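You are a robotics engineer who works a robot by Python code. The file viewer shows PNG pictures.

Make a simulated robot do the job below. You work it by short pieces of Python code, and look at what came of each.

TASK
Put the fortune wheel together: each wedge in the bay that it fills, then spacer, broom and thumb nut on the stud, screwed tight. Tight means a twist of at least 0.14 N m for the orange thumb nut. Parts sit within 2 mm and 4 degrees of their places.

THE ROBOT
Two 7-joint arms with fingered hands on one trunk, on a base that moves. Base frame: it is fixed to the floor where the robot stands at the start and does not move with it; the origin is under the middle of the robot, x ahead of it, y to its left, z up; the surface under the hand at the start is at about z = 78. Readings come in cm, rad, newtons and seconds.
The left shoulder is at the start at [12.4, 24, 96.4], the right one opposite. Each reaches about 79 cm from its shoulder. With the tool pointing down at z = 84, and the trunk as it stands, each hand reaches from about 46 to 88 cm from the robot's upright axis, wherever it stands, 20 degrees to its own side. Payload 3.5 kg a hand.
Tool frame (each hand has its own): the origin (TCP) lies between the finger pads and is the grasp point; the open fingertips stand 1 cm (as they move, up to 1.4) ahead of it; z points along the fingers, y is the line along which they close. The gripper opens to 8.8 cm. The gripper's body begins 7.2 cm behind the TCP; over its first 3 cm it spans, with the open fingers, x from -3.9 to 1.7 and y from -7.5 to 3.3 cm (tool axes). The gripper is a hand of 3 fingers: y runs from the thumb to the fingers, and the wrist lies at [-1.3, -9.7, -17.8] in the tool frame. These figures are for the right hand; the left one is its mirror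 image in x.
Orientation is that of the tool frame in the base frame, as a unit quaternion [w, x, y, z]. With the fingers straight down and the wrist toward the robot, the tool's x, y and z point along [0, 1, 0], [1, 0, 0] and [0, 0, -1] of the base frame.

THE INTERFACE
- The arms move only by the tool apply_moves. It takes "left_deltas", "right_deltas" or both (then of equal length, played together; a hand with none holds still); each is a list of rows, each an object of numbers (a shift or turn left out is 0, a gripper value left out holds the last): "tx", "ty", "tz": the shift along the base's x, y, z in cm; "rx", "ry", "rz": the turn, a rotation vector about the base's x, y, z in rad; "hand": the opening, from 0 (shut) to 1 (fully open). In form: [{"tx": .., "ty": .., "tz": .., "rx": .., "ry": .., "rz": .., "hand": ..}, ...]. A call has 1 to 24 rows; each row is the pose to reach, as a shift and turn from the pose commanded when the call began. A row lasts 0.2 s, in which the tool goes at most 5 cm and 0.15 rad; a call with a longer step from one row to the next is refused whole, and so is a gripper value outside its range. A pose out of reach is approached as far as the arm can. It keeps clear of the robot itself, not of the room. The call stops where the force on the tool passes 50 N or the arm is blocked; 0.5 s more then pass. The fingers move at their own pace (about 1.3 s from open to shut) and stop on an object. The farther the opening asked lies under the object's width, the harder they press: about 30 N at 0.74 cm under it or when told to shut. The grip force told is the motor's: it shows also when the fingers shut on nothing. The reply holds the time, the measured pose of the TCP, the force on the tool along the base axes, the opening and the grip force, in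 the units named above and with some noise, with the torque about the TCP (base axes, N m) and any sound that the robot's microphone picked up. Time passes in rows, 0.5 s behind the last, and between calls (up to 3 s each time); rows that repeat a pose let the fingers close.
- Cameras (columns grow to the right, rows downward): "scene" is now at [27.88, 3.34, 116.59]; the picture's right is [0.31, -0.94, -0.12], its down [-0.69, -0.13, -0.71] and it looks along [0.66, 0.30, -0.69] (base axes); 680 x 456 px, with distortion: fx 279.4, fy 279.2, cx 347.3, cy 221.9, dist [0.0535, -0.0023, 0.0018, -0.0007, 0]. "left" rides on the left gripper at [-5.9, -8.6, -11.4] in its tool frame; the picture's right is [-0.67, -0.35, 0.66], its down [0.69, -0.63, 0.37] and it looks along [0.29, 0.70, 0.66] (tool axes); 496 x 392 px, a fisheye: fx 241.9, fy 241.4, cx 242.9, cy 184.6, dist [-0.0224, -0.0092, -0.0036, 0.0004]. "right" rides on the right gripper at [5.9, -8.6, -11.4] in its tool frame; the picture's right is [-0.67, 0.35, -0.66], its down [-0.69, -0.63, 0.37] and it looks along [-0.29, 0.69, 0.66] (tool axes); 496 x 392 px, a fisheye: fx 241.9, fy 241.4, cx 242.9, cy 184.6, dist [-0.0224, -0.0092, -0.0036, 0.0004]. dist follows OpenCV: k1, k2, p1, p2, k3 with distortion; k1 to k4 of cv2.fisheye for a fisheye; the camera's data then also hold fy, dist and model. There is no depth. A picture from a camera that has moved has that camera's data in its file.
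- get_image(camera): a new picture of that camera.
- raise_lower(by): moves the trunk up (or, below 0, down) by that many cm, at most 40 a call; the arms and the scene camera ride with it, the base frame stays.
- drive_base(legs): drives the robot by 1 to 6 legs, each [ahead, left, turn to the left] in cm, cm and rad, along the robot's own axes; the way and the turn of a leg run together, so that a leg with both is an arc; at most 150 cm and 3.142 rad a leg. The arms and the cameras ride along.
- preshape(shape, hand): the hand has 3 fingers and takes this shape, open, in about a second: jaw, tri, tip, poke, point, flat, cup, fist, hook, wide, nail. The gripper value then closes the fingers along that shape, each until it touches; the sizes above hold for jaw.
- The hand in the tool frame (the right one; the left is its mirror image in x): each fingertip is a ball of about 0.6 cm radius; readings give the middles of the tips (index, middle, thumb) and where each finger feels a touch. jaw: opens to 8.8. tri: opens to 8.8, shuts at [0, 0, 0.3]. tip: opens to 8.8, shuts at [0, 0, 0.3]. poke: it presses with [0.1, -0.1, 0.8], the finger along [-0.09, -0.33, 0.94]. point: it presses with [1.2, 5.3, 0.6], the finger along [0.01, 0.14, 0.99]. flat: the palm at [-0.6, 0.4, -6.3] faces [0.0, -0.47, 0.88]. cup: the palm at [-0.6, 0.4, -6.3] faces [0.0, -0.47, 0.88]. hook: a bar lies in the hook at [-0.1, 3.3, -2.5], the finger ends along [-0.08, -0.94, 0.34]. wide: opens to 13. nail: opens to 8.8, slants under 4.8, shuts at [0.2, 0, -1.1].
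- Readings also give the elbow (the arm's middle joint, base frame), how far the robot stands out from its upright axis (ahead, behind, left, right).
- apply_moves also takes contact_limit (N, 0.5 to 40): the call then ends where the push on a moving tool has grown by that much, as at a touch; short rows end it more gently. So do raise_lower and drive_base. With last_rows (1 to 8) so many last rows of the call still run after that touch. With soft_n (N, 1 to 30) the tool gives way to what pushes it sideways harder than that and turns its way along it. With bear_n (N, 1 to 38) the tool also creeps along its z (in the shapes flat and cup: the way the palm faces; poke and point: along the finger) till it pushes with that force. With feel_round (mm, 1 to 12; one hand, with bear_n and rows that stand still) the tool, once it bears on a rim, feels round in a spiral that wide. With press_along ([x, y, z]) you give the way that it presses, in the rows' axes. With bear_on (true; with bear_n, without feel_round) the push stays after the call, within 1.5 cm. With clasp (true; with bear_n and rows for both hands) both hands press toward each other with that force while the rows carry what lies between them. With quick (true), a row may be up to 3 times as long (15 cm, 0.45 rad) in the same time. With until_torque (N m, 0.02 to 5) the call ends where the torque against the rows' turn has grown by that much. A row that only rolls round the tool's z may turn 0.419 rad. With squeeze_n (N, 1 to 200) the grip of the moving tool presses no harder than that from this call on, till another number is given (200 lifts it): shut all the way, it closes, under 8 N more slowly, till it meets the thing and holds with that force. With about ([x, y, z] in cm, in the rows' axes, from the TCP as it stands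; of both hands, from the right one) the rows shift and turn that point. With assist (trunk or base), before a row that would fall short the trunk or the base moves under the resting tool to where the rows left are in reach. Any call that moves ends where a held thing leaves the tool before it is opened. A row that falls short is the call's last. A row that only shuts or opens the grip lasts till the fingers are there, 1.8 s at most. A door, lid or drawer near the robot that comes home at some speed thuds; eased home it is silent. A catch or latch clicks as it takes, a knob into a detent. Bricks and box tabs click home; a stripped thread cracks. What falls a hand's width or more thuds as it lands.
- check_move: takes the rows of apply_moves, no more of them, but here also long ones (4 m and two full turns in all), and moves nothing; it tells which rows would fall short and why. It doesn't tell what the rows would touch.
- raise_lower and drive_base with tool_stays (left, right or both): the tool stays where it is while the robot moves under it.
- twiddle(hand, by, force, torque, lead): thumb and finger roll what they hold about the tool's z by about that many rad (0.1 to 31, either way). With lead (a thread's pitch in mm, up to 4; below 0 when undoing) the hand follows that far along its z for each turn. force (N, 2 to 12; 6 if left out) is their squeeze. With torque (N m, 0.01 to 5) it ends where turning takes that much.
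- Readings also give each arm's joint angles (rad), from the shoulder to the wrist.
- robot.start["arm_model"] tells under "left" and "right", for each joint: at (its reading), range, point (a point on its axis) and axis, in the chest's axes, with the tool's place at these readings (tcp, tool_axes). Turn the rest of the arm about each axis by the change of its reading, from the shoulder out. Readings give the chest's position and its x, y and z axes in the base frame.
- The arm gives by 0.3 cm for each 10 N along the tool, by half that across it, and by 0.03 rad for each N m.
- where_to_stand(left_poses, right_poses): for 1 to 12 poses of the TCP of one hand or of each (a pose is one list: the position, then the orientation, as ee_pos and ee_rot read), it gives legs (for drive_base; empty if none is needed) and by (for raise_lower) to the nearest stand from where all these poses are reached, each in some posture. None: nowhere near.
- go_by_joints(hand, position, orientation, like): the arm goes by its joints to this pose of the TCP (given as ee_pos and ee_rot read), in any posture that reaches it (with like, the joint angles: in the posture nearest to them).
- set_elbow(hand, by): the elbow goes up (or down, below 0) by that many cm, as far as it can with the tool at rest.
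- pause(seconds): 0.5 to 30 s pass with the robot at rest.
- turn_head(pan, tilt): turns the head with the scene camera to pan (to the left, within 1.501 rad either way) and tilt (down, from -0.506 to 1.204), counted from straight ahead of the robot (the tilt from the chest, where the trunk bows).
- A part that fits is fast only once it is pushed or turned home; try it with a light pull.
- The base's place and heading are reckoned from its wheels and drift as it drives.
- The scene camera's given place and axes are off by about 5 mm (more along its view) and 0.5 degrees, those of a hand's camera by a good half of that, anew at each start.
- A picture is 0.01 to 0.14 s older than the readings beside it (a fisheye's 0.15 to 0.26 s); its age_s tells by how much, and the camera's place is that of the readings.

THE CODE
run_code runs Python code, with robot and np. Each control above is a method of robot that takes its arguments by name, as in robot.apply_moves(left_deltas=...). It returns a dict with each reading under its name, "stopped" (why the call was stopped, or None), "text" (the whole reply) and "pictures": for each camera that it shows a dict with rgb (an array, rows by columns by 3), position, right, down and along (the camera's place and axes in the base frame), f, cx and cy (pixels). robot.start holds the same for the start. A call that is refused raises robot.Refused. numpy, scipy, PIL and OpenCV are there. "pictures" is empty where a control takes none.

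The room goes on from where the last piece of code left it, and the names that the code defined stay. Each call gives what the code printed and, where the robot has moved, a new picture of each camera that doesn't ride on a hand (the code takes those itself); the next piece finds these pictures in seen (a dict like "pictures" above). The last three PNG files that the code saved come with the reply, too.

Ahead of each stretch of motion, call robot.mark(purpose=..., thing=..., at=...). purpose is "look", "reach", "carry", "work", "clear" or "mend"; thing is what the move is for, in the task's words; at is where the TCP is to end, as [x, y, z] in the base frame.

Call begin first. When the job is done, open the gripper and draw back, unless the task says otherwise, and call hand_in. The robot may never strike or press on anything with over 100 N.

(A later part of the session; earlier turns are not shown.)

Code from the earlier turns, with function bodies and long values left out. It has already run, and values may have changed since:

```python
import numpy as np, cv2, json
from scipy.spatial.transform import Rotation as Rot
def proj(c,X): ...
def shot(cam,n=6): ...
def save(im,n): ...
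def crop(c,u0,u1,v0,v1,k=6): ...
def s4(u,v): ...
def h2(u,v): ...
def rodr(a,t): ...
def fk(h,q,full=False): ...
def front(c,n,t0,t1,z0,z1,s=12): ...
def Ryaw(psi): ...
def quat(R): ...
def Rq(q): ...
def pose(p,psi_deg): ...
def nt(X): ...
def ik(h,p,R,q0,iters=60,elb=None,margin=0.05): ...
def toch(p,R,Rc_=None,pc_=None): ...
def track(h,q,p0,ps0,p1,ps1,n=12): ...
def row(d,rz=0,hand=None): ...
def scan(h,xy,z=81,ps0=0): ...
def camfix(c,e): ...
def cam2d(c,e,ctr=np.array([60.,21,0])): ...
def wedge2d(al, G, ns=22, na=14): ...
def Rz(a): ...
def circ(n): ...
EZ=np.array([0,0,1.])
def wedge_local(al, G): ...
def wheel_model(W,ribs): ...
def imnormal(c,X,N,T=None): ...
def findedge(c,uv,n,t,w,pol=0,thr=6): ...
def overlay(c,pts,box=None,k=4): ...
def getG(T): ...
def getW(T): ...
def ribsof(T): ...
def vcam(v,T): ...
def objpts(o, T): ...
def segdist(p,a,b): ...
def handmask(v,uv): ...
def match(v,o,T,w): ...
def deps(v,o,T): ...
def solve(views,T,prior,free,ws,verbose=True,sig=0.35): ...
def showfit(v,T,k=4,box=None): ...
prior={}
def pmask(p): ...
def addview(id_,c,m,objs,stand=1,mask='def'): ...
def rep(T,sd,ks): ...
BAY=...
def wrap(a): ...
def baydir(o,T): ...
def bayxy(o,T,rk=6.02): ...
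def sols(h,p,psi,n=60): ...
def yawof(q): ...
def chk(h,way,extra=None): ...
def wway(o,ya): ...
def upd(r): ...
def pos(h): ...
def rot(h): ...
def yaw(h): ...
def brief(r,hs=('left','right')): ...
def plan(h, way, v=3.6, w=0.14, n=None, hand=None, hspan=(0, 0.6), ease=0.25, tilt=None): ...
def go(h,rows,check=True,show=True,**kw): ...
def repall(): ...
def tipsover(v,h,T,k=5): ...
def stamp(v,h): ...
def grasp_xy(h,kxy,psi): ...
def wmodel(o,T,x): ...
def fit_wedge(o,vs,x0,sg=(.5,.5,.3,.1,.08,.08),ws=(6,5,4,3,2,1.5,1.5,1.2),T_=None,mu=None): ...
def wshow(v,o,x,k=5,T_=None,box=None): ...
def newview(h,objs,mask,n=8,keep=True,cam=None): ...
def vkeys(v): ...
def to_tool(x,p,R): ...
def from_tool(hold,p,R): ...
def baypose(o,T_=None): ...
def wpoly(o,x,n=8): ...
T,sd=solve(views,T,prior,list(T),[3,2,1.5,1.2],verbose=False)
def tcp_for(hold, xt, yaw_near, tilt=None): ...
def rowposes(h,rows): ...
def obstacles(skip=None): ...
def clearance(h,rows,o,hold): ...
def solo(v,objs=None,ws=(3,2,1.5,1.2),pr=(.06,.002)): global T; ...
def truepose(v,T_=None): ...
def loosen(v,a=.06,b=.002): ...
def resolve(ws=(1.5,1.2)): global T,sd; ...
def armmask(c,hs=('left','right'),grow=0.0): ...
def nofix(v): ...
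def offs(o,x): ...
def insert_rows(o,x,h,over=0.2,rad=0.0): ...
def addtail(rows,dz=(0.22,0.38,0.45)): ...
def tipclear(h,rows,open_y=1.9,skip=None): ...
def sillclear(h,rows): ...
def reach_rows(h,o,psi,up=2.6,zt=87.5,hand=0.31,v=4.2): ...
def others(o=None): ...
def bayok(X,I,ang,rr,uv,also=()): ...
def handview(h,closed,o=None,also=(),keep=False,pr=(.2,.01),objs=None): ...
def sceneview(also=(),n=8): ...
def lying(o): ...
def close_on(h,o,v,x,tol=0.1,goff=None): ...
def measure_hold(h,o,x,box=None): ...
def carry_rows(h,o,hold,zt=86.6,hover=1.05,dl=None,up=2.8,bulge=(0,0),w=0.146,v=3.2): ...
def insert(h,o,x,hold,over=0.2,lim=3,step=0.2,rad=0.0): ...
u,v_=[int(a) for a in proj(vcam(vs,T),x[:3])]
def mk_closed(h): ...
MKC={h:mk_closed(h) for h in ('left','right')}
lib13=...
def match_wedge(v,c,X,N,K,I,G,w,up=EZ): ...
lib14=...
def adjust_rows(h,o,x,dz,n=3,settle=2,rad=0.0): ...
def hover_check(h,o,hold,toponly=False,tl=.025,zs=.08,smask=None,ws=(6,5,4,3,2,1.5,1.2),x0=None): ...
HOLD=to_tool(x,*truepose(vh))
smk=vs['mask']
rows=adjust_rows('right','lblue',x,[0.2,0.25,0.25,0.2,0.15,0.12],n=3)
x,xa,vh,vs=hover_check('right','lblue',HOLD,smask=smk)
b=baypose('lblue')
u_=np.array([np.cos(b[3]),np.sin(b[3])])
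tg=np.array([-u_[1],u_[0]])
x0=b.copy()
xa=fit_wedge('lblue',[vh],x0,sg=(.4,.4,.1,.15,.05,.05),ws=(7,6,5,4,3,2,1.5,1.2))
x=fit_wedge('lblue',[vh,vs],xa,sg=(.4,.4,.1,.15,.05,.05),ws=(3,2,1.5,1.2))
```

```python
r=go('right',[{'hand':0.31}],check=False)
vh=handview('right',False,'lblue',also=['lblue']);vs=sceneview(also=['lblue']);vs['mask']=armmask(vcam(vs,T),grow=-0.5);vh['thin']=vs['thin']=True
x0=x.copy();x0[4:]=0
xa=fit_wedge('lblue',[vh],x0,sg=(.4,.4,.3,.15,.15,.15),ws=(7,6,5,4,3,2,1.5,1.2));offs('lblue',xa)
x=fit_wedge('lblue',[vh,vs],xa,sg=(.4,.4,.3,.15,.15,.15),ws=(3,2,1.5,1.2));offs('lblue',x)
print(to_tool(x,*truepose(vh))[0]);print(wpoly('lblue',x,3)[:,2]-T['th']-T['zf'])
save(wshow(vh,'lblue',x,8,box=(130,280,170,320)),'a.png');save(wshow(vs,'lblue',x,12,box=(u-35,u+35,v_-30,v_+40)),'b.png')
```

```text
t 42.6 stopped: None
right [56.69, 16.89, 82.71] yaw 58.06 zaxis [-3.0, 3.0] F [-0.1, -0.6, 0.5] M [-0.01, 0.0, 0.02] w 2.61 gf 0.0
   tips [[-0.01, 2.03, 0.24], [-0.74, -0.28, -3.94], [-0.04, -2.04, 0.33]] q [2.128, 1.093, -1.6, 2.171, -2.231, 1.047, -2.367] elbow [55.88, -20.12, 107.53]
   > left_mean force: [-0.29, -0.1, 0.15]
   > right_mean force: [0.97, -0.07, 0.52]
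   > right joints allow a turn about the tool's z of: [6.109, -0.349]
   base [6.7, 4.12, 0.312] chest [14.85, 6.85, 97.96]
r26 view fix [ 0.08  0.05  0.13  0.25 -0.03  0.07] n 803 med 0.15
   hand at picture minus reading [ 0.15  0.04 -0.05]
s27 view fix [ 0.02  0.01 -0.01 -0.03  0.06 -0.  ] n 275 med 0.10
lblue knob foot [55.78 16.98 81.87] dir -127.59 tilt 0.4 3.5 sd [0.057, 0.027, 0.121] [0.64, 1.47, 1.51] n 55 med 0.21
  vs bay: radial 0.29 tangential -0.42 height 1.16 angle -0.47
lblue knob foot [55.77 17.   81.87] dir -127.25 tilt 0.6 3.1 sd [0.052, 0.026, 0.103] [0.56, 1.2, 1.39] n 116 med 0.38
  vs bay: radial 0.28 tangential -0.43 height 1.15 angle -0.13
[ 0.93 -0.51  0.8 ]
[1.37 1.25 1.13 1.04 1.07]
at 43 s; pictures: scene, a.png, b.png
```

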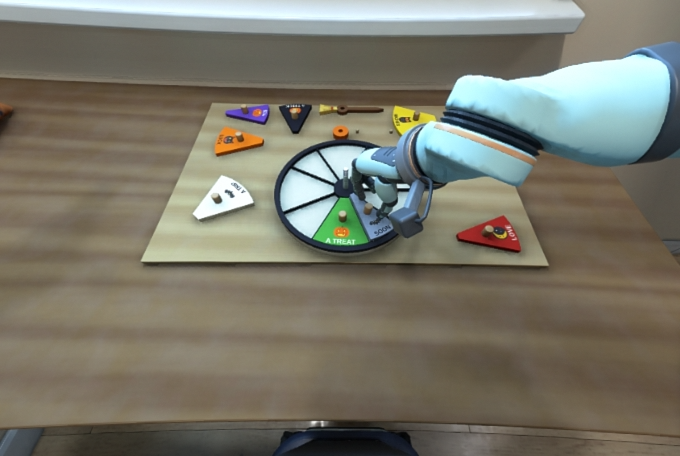

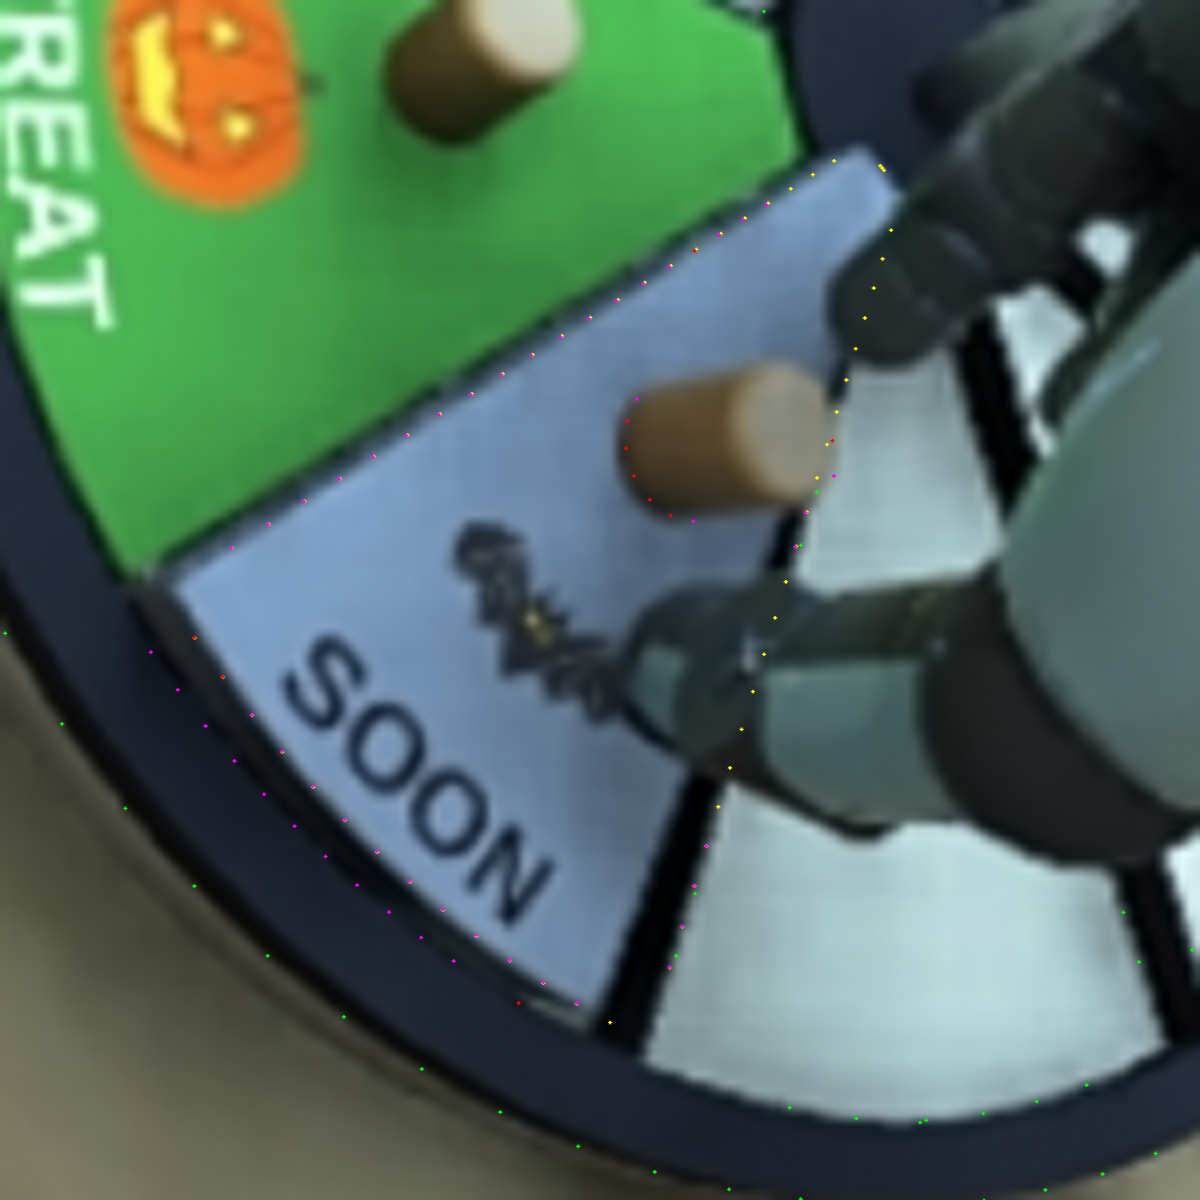

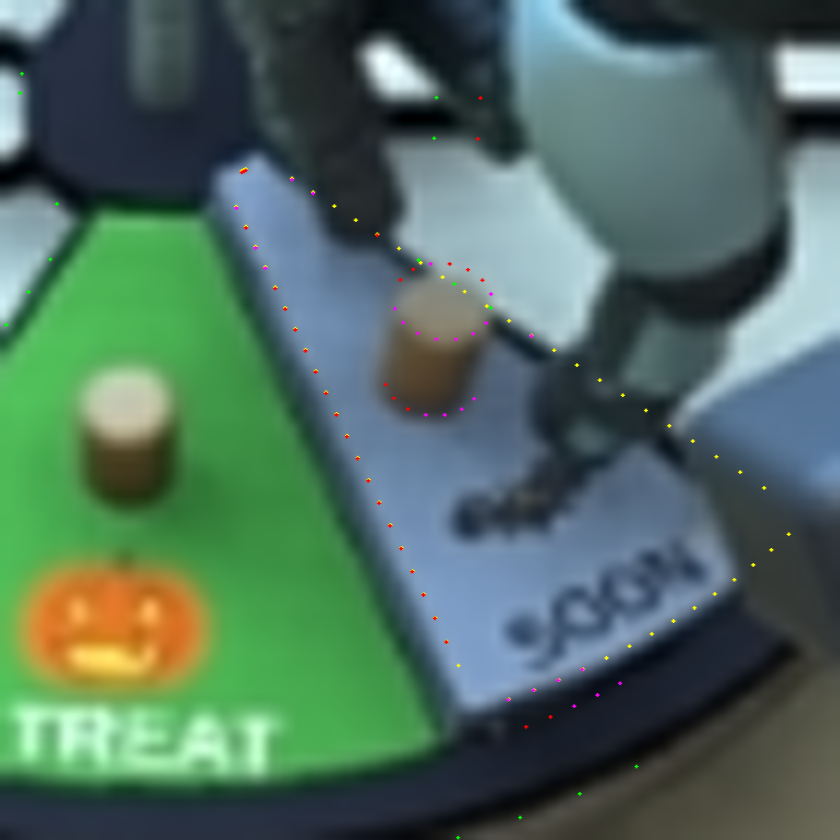

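```python
x0=b.copy();x0[:2]+=-0.5*tg-0.05*u_;x0[2]+=0.55;x0[4:]=-0.2*u_
xa=fit_wedge('lblue',[vh],x0,sg=(.4,.4,.3,.15,.15,.15),ws=(5,4,3,2,1.5,1.2));offs('lblue',xa)
x=fit_wedge('lblue',[vh,vs],xa,sg=(.4,.4,.3,.15,.15,.15),ws=(3,2,1.5,1.2));offs('lblue',x)
H=to_tool(x,*truepose(vh));print(H[0],'knob at 0.8 up',H[0]+0.8*H[1][:,2]);print(wpoly('lblue',x,3)[:,2]-T['th']-T['zf'])
save(wshow(vh,'lblue',x,8,box=(130,280,170,320)),'a.png');save(wshow(vs,'lblue',x,12,box=(u-35,u+35,v_-30,v_+40)),'b.png')
```

```text
lblue knob foot [55.94 17.13 81.31] dir -127.39 tilt 5.1 7.7 sd [0.051, 0.025, 0.096] [0.63, 1.13, 1.28] n 68 med 0.21
  vs bay: radial 0.07 tangential -0.37 height 0.59 angle -0.27
lblue knob foot [55.97 17.15 81.31] dir -127.48 tilt 5.6 6.5 sd [0.048, 0.024, 0.083] [0.57, 1.02, 1.08] n 133 med 0.26
  vs bay: radial 0.04 tangential -0.36 height 0.60 angle -0.36
[ 0.84 -0.28  1.35] knob at 0.8 up [ 0.72 -0.29  0.56]
[0.92 0.56 0.2  0.58 0.67]
at 43 s; pictures: a.png, b.png
```

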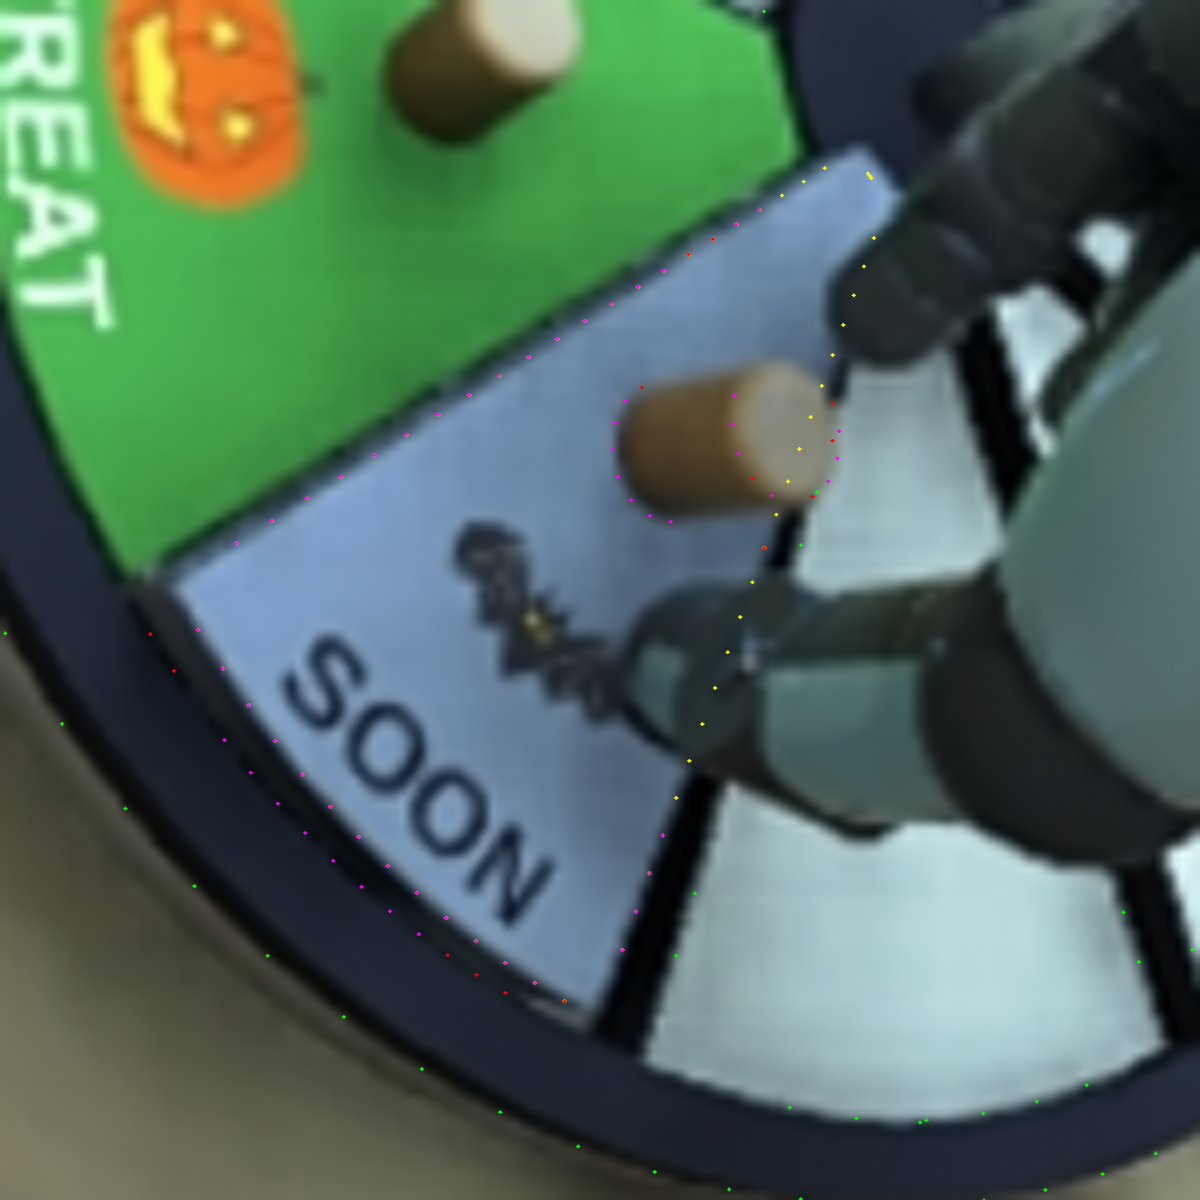

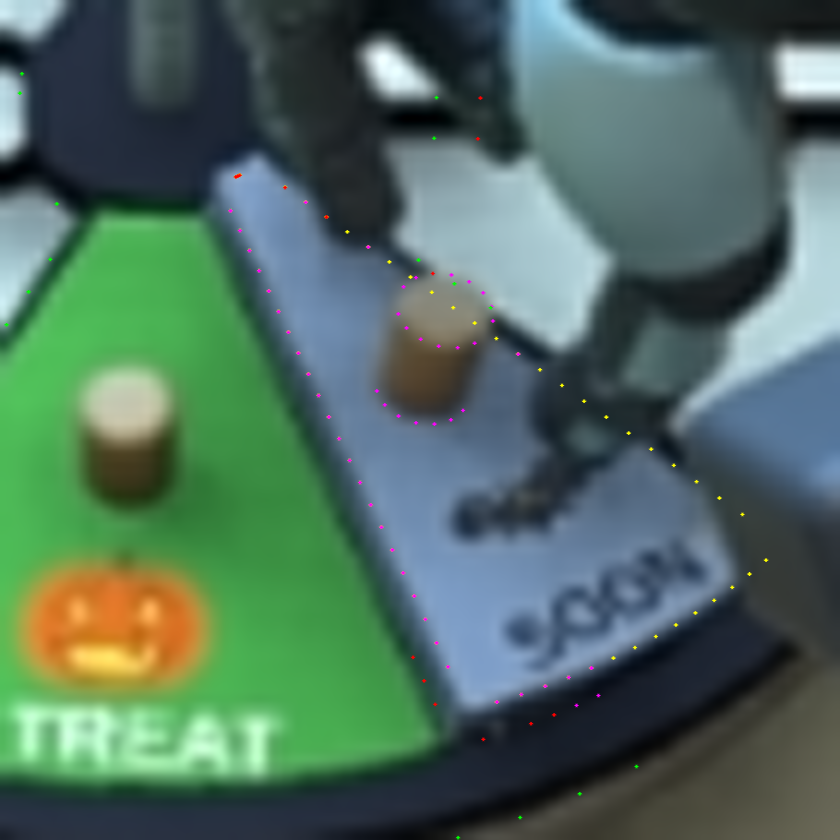

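```python
vh['toponly']=vs['toponly']=True
x=fit_wedge('lblue',[vh,vs],x,sg=(.4,.4,.3,.15,.15,.15),ws=(3,2,2,1.5,1.2));offs('lblue',x)
H=to_tool(x,*truepose(vh));kk=H[0]+0.9*H[1][:,2];print(H[0],'knob at 0.9 up',kk);print(wpoly('lblue',x,3)[:,2]-T['th']-T['zf'])
d=rot('right')@np.array([kk[0]-0.05,kk[1],-0.12])
r=go('right',[{'tx':d[0]*f,'ty':d[1]*f,'tz':d[2]} for f in (0.4,0.85,1,1)],check=False)
vh=handview('right',False,'lblue',also=['lblue']);vh['thin']=vh['toponly']=True
x1=fit_wedge('lblue',[vh],x,sg=(.1,.1,.03,.03,.02,.02),ws=(3,2,1.5,1.2));offs('lblue',x1)
H=to_tool(x1,*truepose(vh));kk=H[0]+0.9*H[1][:,2];print(H[0],'knob at 0.9 up',kk)
save(wshow(vh,'lblue',x1,8,box=(130,280,170,320)),'a.png')
```

```text
lblue knob foot [56.02 17.19 81.29] dir -127.24 tilt 6.6 5.4 sd [0.052, 0.027, 0.084] [0.53, 0.95, 1.07] n 114 med 0.15
  vs bay: radial -0.02 tangential -0.34 height 0.58 angle -0.12
[ 0.81 -0.22  1.37] knob at 0.9 up [ 0.69 -0.26  0.48]
[0.78 0.42 0.08 0.67 0.76]
t 43.5 stopped: None
right [55.98, 17.06, 82.88] yaw 58.06 zaxis [-3.0, 3.0] F [-0.3, 0.3, -0.1] M [-0.01, -0.02, 0.04] w 2.61 gf 0.1
   tips [[-0.01, 2.03, 0.24], [-0.74, -0.28, -3.94], [-0.04, -2.04, 0.33]] q [2.135, 1.082, -1.597, 2.185, -2.243, 1.063, -2.346] elbow [55.8, -19.43, 107.61]
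   > right joints allow a turn about the tool's z of: [6.109, -0.349]
   base [6.7, 4.12, 0.312] chest [14.85, 6.86, 97.96]
r28 view fix [0.08 0.19 0.04 0.12 0.   0.15] n 788 med 0.15
   hand at picture minus reading [ 0.12 -0.13 -0.04]
lblue knob foot [56.02 17.19 81.29] dir -127.31 tilt 6.6 5.5 sd [0.033, 0.023, 0.029] [0.58, 0.81, 0.91] n 51 med 0.10
  vs bay: radial -0.02 tangential -0.34 height 0.58 angle -0.18
[0.2  0.18 1.55] knob at 0.9 up [0.07 0.14 0.65]
at 44 s; pictures: scene, a.png
```

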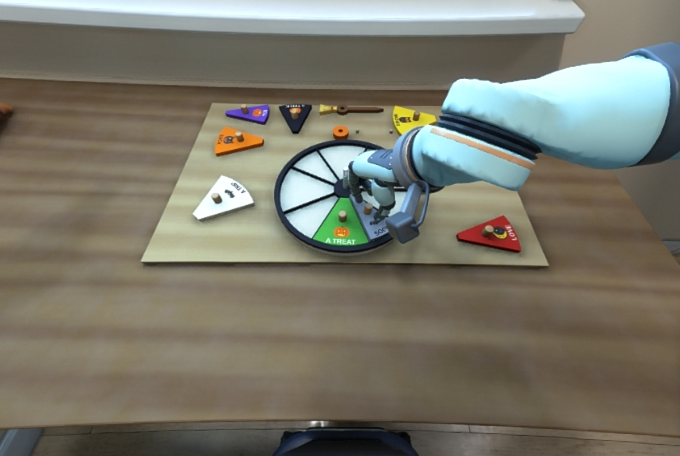

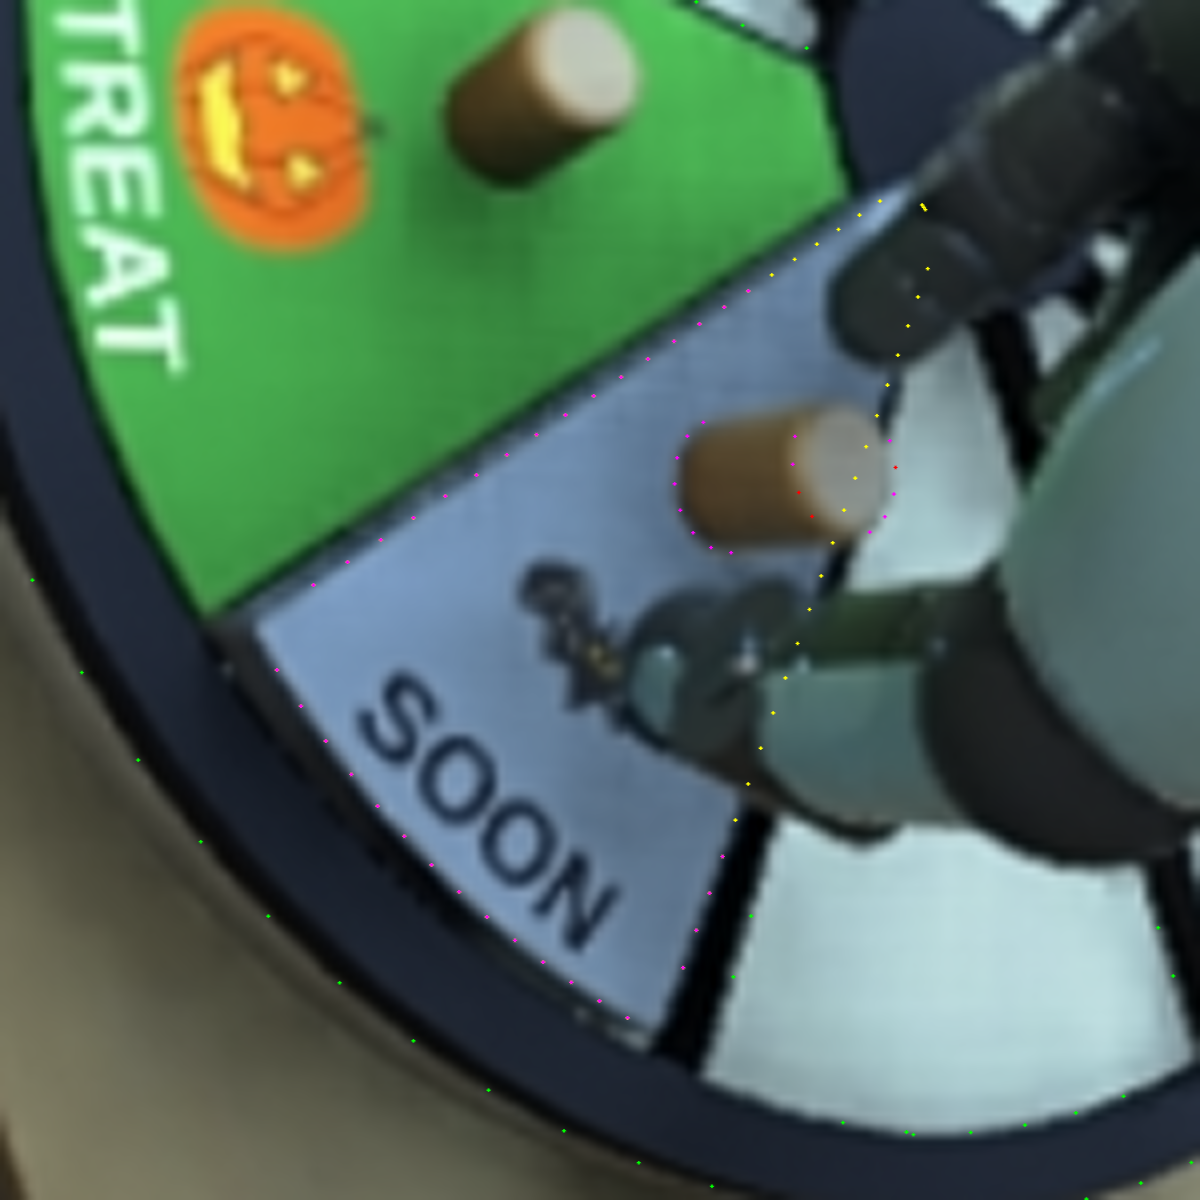

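```python
r=go('right',[{'tz':-0.15,'hand':0.27},{'tz':-0.15,'hand':0.0}],check=False,squeeze_n=7)
x,xa,vh,vs=hover_check('right','lblue',None,toponly=True,tl=.08,zs=.1,x0=x1)
H=to_tool(x,*truepose(vh));kk=H[0]+0.9*H[1][:,2];print(H[0],'knob at 0.9 up',kk)
```

```text
t 45.0 stopped: None
right [56.0, 17.06, 82.83] yaw 58.06 zaxis [-3.0, 3.0] F [0.7, -0.8, -0.1] M [0.02, 0.0, 0.01] w 0.64 gf 3.9
   tips [[-0.04, 0.83, 0.39], [-0.67, -0.34, -4.11], [0.07, -1.14, 0.17]] q [2.133, 1.082, -1.597, 2.185, -2.244, 1.063, -2.344] elbow [56.0, -19.71, 107.55]
   > right_touch: [[-0.14, 0.51, 0.36], -, [-0.14, -0.55, 0.27]]
   > right joints allow a turn about the tool's z of: [6.109, -0.349]
   base [6.7, 4.12, 0.312] chest [14.86, 6.86, 97.96]
r29 view fix [0.1  0.14 0.04 0.1  0.02 0.17] n 826 med 0.15
   hand at picture minus reading [ 0.13 -0.1  -0.01]
s30 view fix [ 0.02  0.01 -0.01 -0.03  0.05 -0.01] n 265 med 0.09
lblue knob foot [56.14 16.96 81.31] dir -129.87 tilt 7.0 6.4 sd [0.053, 0.029, 0.081] [0.61, 1.35, 1.29] n 46 med 0.09
  vs bay: radial 0.09 tangential -0.12 height 0.60 angle -2.75
   in tool [-0.02  0.    1.5 ]
lblue knob foot [56.14 16.96 81.3 ] dir -129.91 tilt 6.9 6.3 sd [0.051, 0.029, 0.075] [0.58, 1.25, 1.2] n 84 med 0.13
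  vs bay: radial 0.09 tangential -0.11 height 0.59 angle -2.79
   corner heights [0.89 0.49 0.11 0.62 0.72]
[-0.02  0.    1.51] knob at 0.9 up [-0.16 -0.03  0.63]
at 45 s; pictures: scene, a.png, b.png
```

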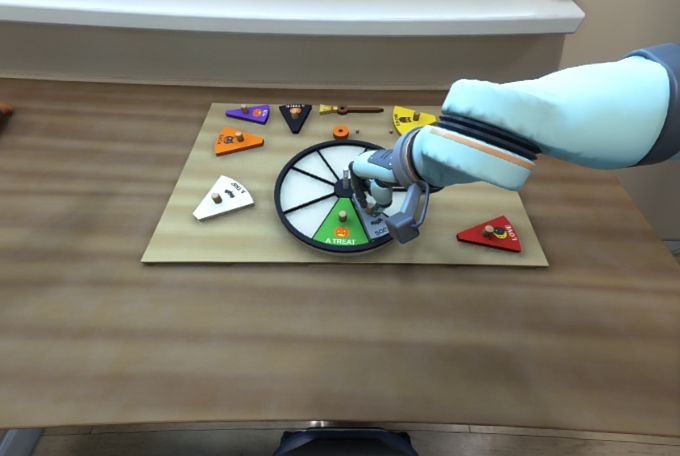

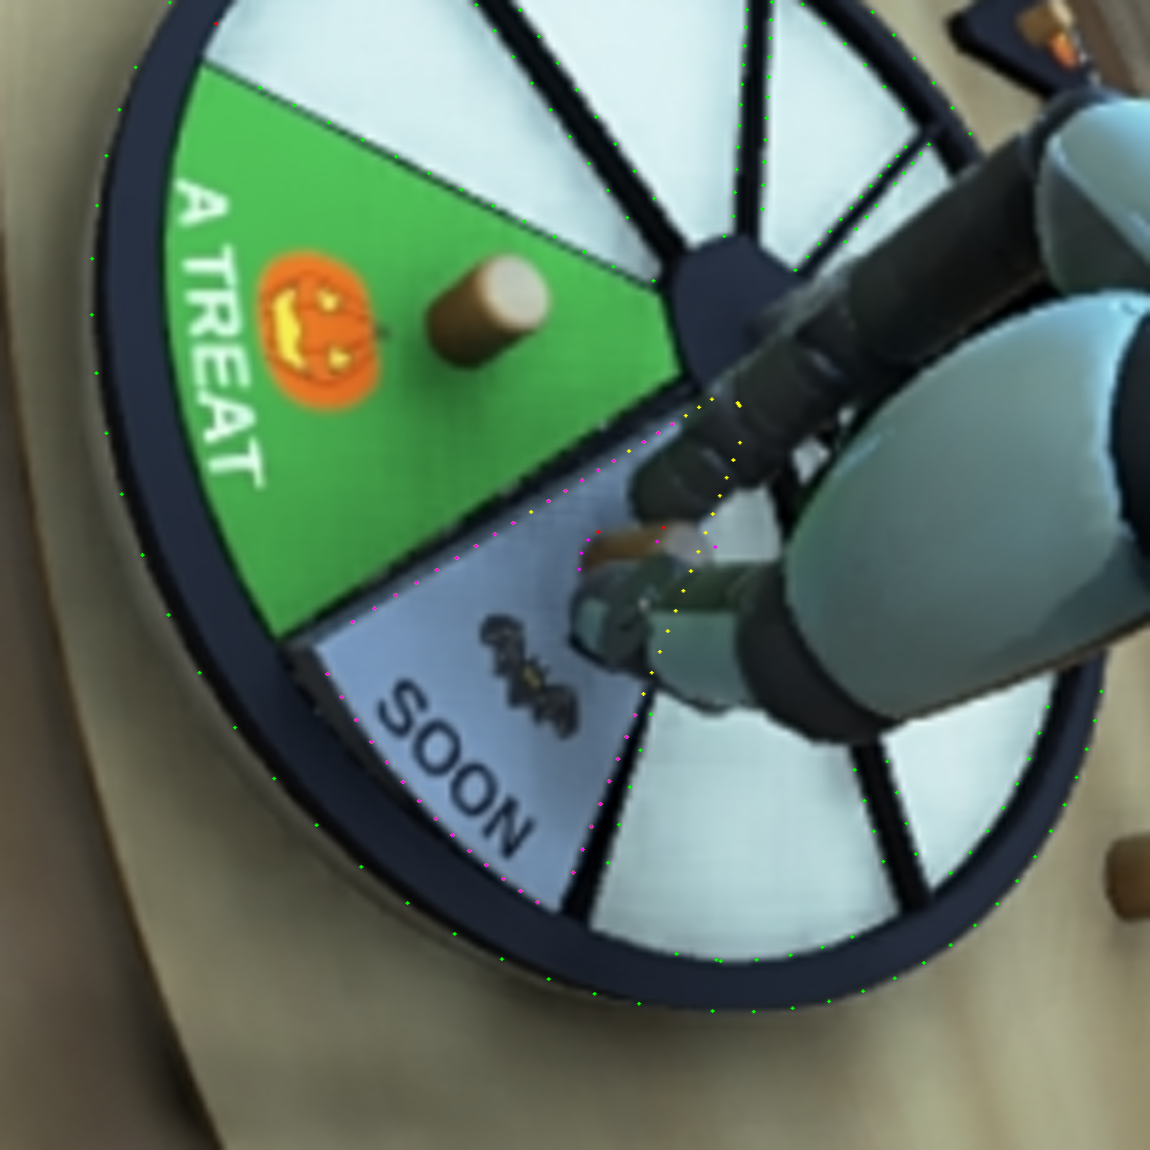

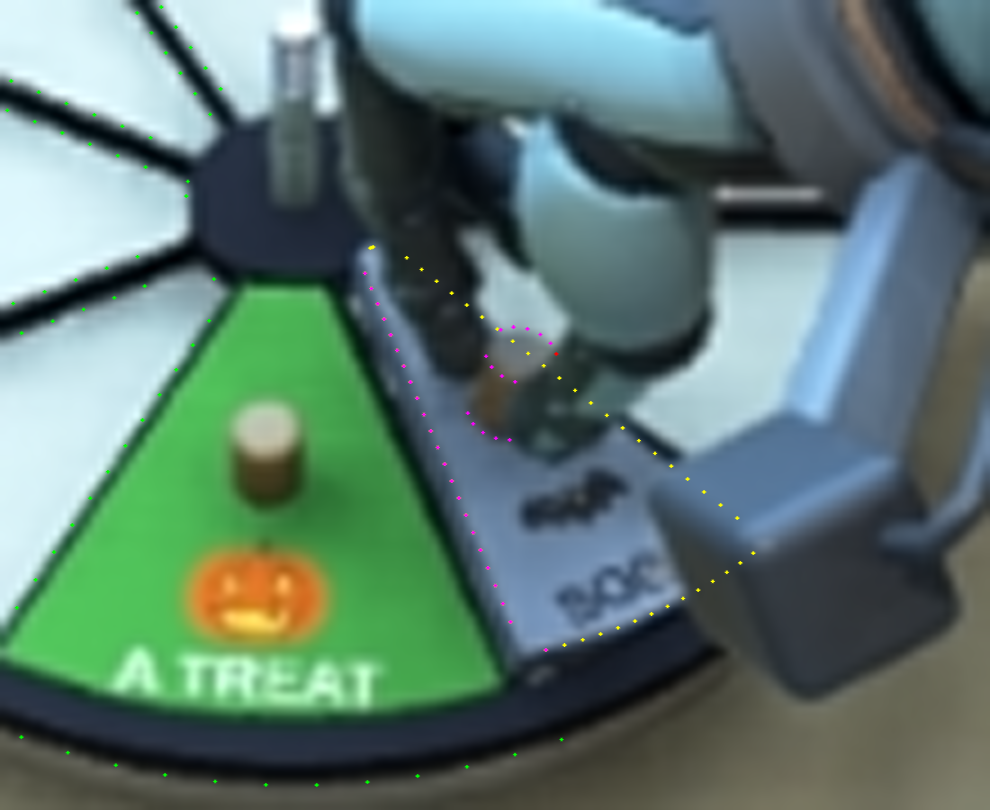

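```python
d=0.3*tg-0.1*u_;da=np.radians(2.6)
r=go('right',[{'tx':d[0]*f,'ty':d[1]*f,'tz':-0.03*f,'rz':da*f} for f in (0.3,0.7,1,1)],check=False,contact_limit=4)
x0=x.copy();x0[:2]+=d;x0[3]+=da
x,xa,vh,vs=hover_check('right','lblue',None,toponly=True,tl=.08,zs=.1,x0=x0)
H=to_tool(x,*truepose(vh));kk=H[0]+0.9*H[1][:,2];print(H[0],'knob at 0.9 up',kk)
```

```text
t 45.7 stopped: stopped in row 2 (right hand): the held thing left the tool; the commanded pose is now the measured one
right [55.98, 17.06, 82.7] yaw 58.06 zaxis [-3.0, 3.0] F [-0.2, 0.4, 0.5] M [0.02, 0.01, -0.02] w 0.21 gf 0.9
   tips [[0.08, 0.65, 0.25], [-0.61, -0.34, -3.97], [0.0, -0.62, 0.21]] q [2.133, 1.082, -1.597, 2.185, -2.244, 1.063, -2.344] elbow [55.99, -19.75, 107.91]
   > right_touch: [-, -, [-0.31, -0.52, 0.54]]
   > right joints allow a turn about the tool's z of: [6.109, -0.349]
   > stopped in row 2 (right hand): the held thing left the tool; the commanded pose is now the measured one
   base [6.7, 4.12, 0.312] chest [14.85, 6.85, 97.96]
r31 view fix [-0.09  0.09  0.13  0.24  0.18  0.02] n 800 med 0.15
   hand at picture minus reading [ 0.05  0.02 -0.15]
s32 view fix [ 0.02  0.01 -0.01 -0.03  0.05 -0.01] n 266 med 0.09
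lblue knob foot [56.28 17.05 81.28] dir -123.90 tilt 6.5 7.8 sd [0.067, 0.053, 0.093] [0.76, 1.8, 1.85] n 31 med 0.21
  vs bay: radial -0.07 tangential -0.06 height 0.56 angle 3.22
   in tool [-0.23  0.1   1.27]
lblue knob foot [56.26 17.04 81.28] dir -123.99 tilt 6.1 8.2 sd [0.069, 0.057, 0.088] [0.73, 1.83, 1.81] n 53 med 0.28
  vs bay: radial -0.04 tangential -0.06 height 0.56 angle 3.13
   corner heights [0.96 0.53 0.11 0.54 0.65]
[-0.22  0.08  1.27] knob at 0.9 up [-0.38  0.07  0.38]
at 46 s; pictures: scene, a.png, b.png
```

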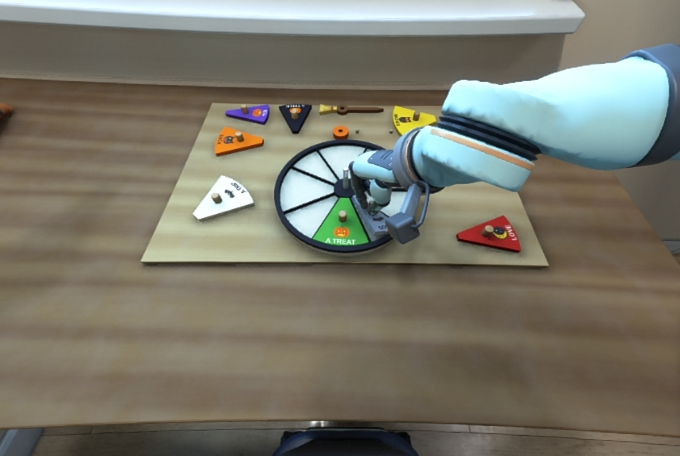

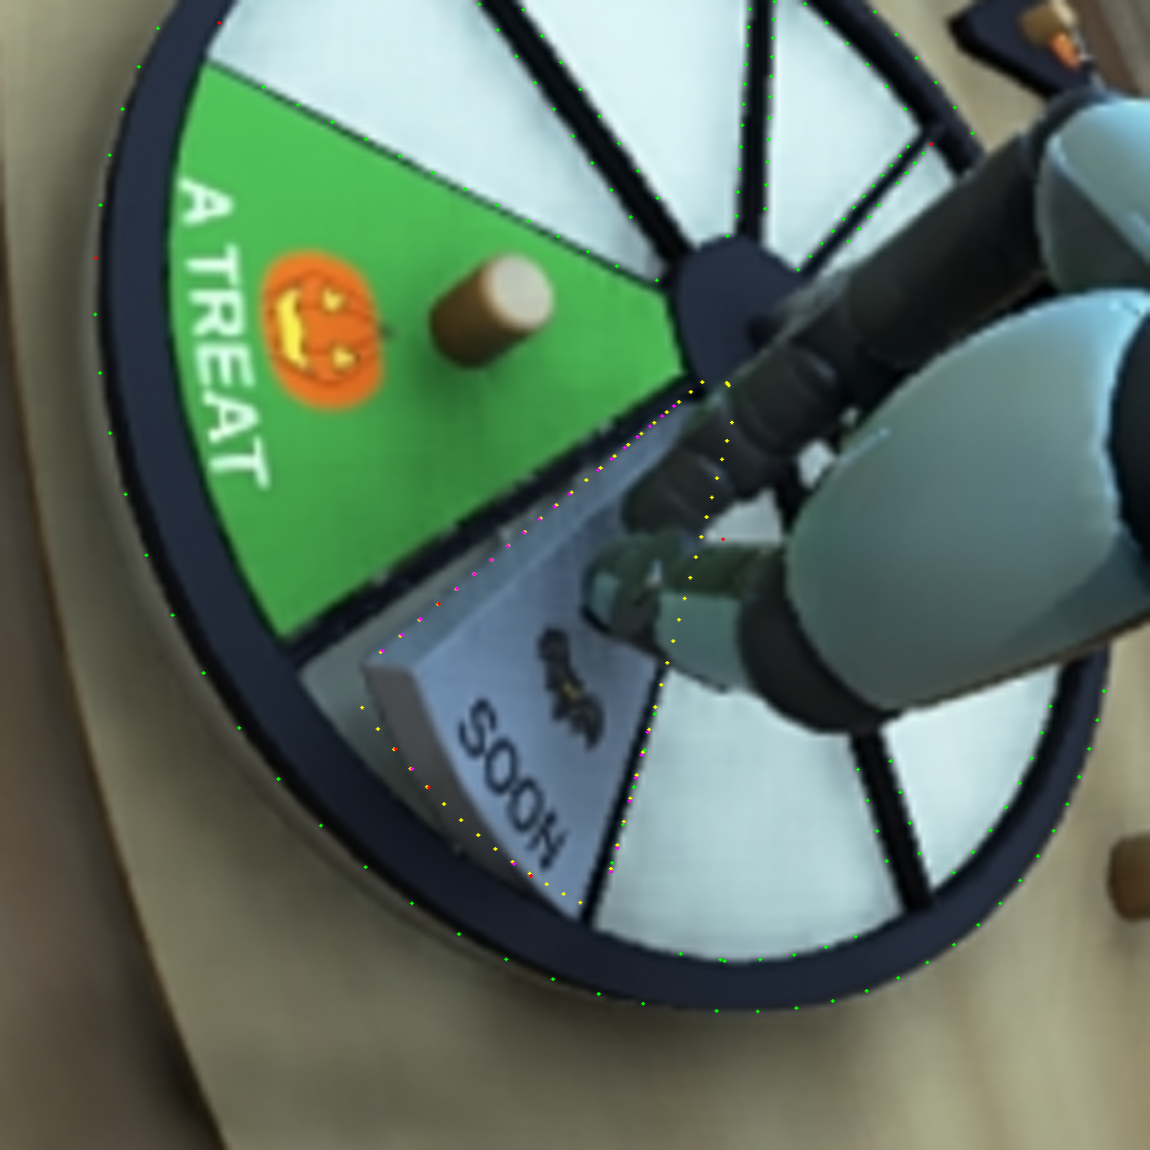

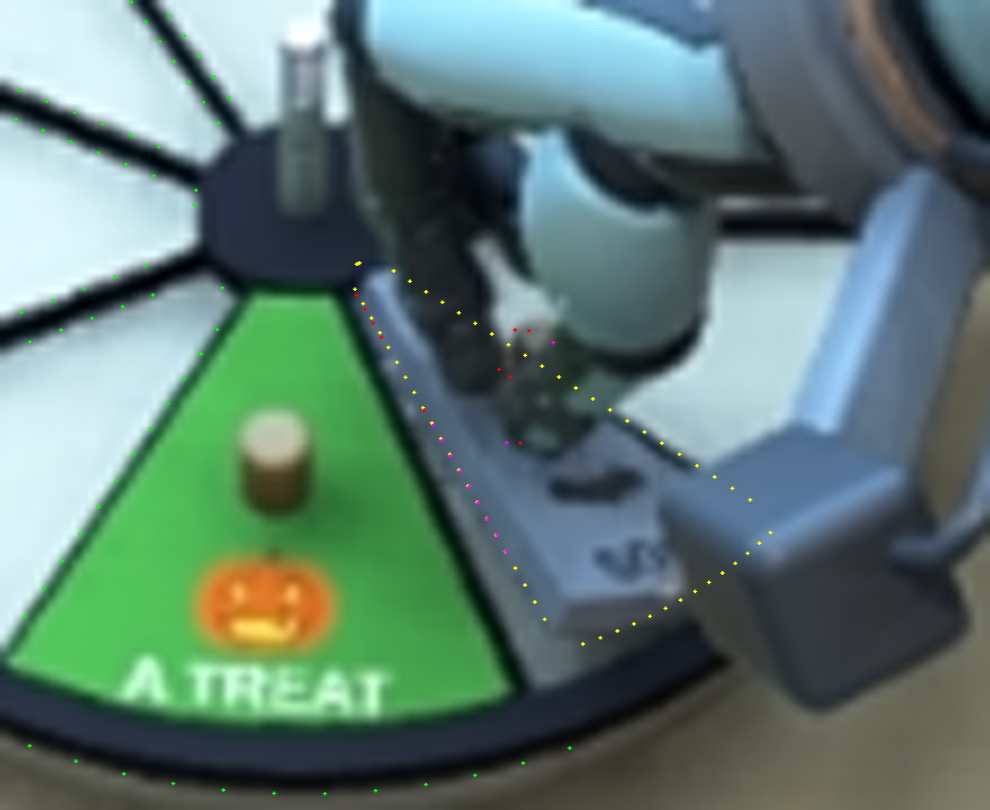

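```python
r=go('right',[{'hand':0.31}],check=False)
vh=handview('right',False,'lblue',also=['lblue']);vs=sceneview(also=['lblue']);vs['mask']=armmask(vcam(vs,T),grow=-0.5);vh['thin']=vs['thin']=vh['toponly']=vs['toponly']=True
x=fit_wedge('lblue',[vh,vs],baypose('lblue'),sg=(.3,.3,.3,.1,.1,.1),ws=(4,3,2,1.5,1.2));offs('lblue',x)
print(to_tool(x,*truepose(vh))[0]);print(wpoly('lblue',x,3)[:,2]-T['th']-T['zf'])
save(wshow(vh,'lblue',x,8,box=(130,280,170,320)),'a.png');save(wshow(vs,'lblue',x,12,box=(u-35,u+35,v_-30,v_+40)),'b.png')
```

```text
t 46.8 stopped: None
right [55.97, 17.07, 82.74] yaw 58.06 zaxis [-3.0, 3.0] F [-0.1, -0.7, -0.1] M [0.05, -0.02, 0.0] w 2.62 gf 0.1
   tips [[-0.01, 1.9, 0.36], [-0.73, -0.33, -3.88], [0.01, -1.96, 0.24]] q [2.133, 1.082, -1.597, 2.185, -2.243, 1.063, -2.344] elbow [55.99, -19.75, 107.91]
   > left_mean force: [0.23, -0.19, -0.21]
   > right_mean force: [0.0, 0.18, 0.13]
   > right joints allow a turn about the tool's z of: [6.109, -0.349]
   base [6.7, 4.12, 0.312] chest [14.85, 6.85, 97.96]
r33 view fix [-0.05  0.12  0.12  0.27  0.11  0.02] n 789 med 0.15
   hand at picture minus reading [ 0.07 -0.01 -0.14]
s34 view fix [ 0.02  0.01 -0.01 -0.02  0.06 -0.  ] n 269 med 0.10
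lblue knob foot [56.38 17.   80.89] dir -127.89 tilt 4.6 2.9 sd [0.075, 0.036, 0.115] [0.75, 1.27, 1.88] n 93 med 0.27
  vs bay: radial -0.09 tangential 0.06 height 0.17 angle -0.77
[-0.33  0.13  1.72]
[ 0.26  0.03 -0.18  0.27  0.32]
at 47 s; pictures: scene, a.png, b.png
```

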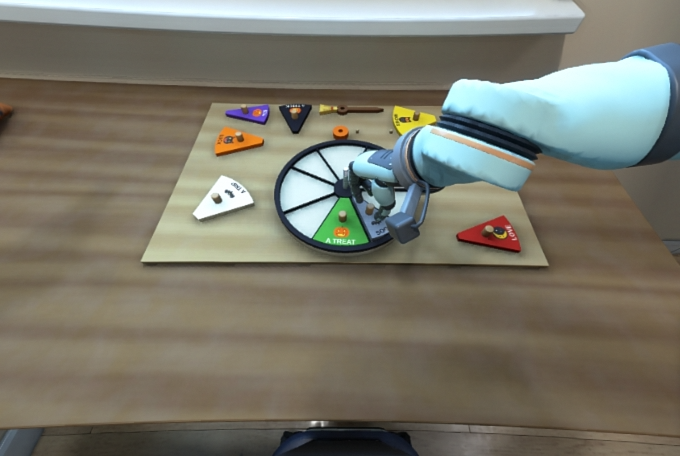

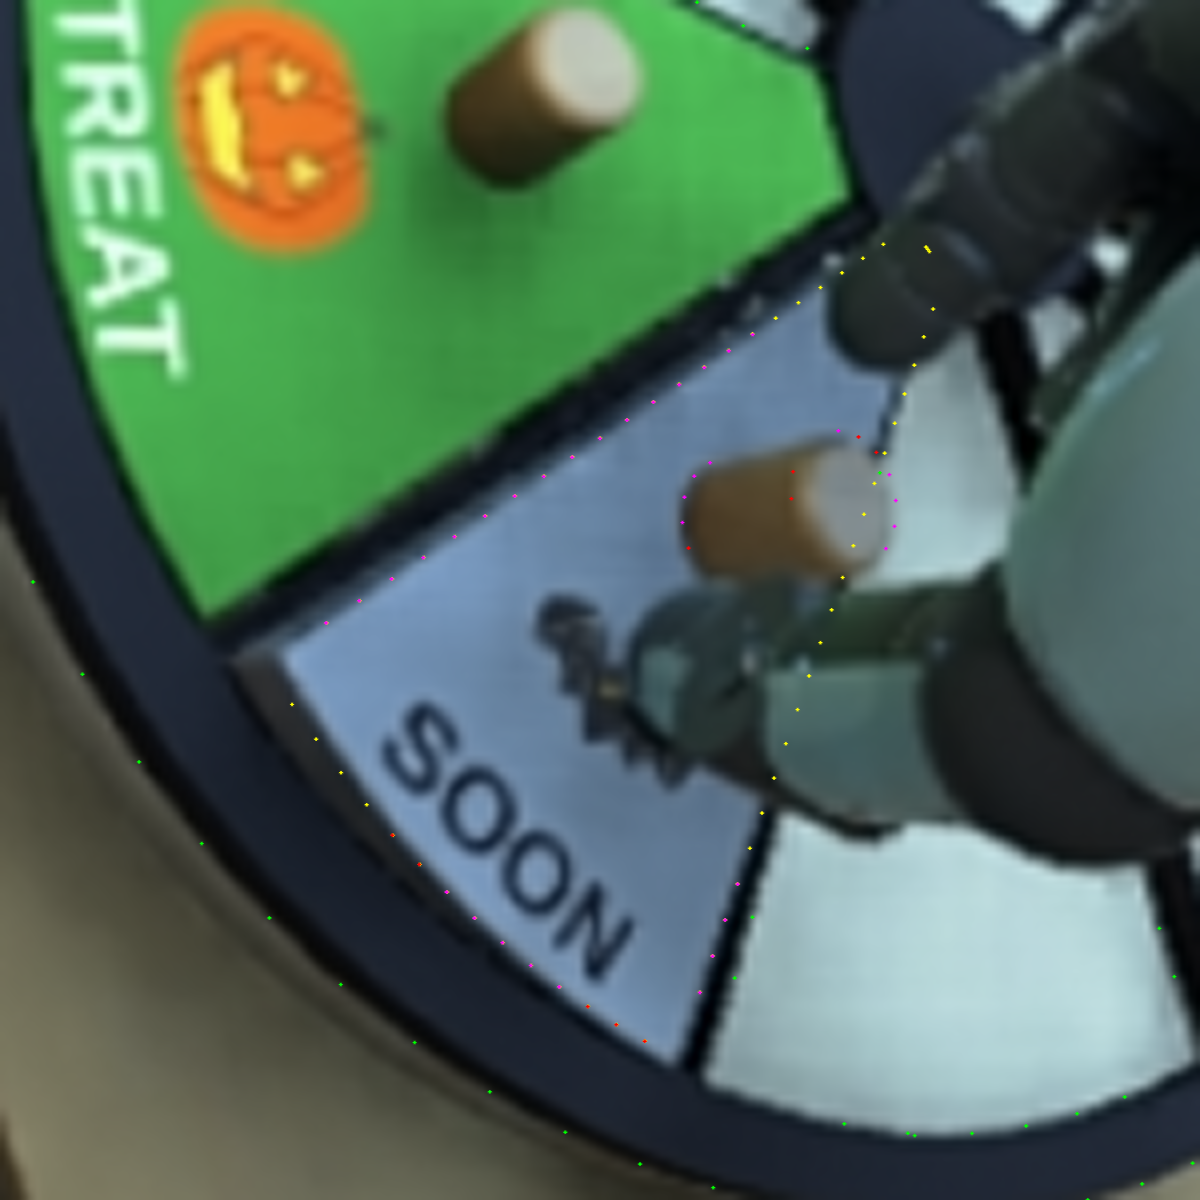

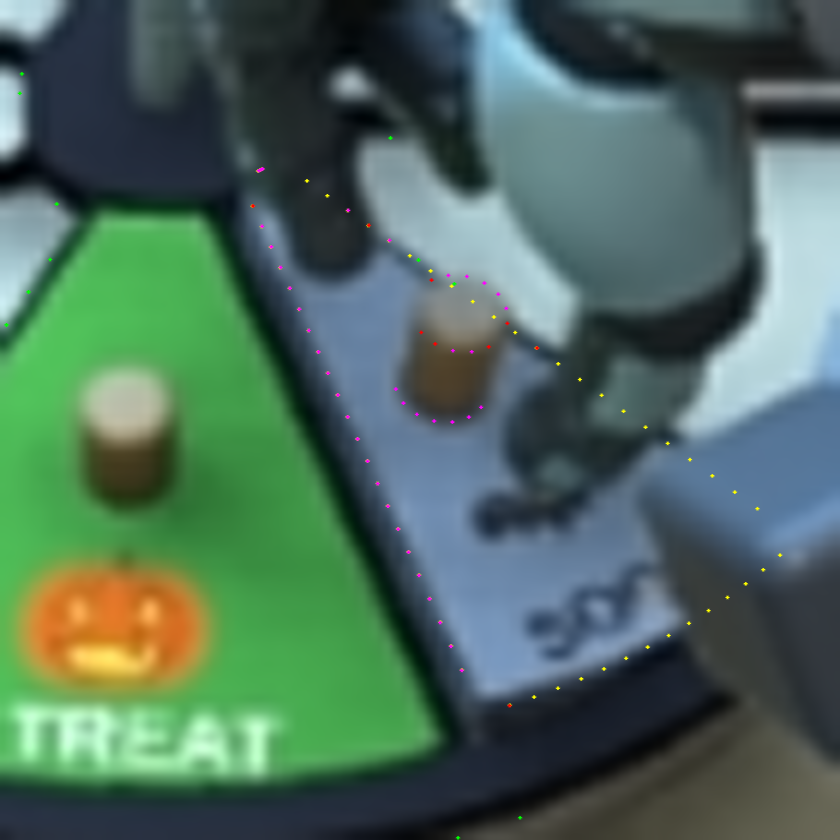

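```python
x0=baypose('lblue');x0[2]+=0.35;x0[4:]=-0.14*u_
x=fit_wedge('lblue',[vh,vs],x0,sg=(.3,.3,.3,.1,.1,.1),ws=(3,3,2,2,1.5,1.2));offs('lblue',x)
P=wpoly('lblue',x,3);Q=Rot.from_rotvec([x[4],x[5],0]).as_matrix();Pb=P-T['th']*Q[:,2]
def gaps(o,Pb):
    c=np.array([T['w_x'],T['w_y']]);out=[]
    for p in Pb:
        g=[]
        for k,sg in ((BAY[o][0],1),(BAY[o][1],-1)):
            a=T['rib%d'%k];g.append(sg*(p[:2]-c)@np.array([-np.sin(a),np.cos(a)])-0.1)
        out.append(g+[np.linalg.norm(p[:2]-c),p[2]-T['zf']])
    return np.array(out)
print('gap to rib a, rib b, radius, height');print(gaps('lblue',Pb))
save(wshow(vh,'lblue',x,8,box=(130,280,170,320)),'a.png');save(wshow(vs,'lblue',x,12,box=(u-35,u+35,v_-30,v_+40)),'b.png')
print(truepose(vh)[0],pos('right'))
```

```text
lblue knob foot [56.25 16.95 81.13] dir -128.46 tilt 5.2 6.6 sd [0.069, 0.033, 0.116] [0.67, 1.33, 1.27] n 95 med 0.28
  vs bay: radial 0.03 tangential -0.02 height 0.41 angle -1.34
gap to rib a, rib b, radius, height
[[-0.06  4.99 10.37  0.78]
 [ 2.33  2.78 10.37  0.42]
 [ 4.59  0.4  10.37  0.07]
 [ 0.7   0.18  2.11  0.37]
 [ 0.1   0.77  2.11  0.47]]
[56.04 17.06 82.6 ] [55.97 17.07 82.74]
at 47 s; pictures: a.png, b.png
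```

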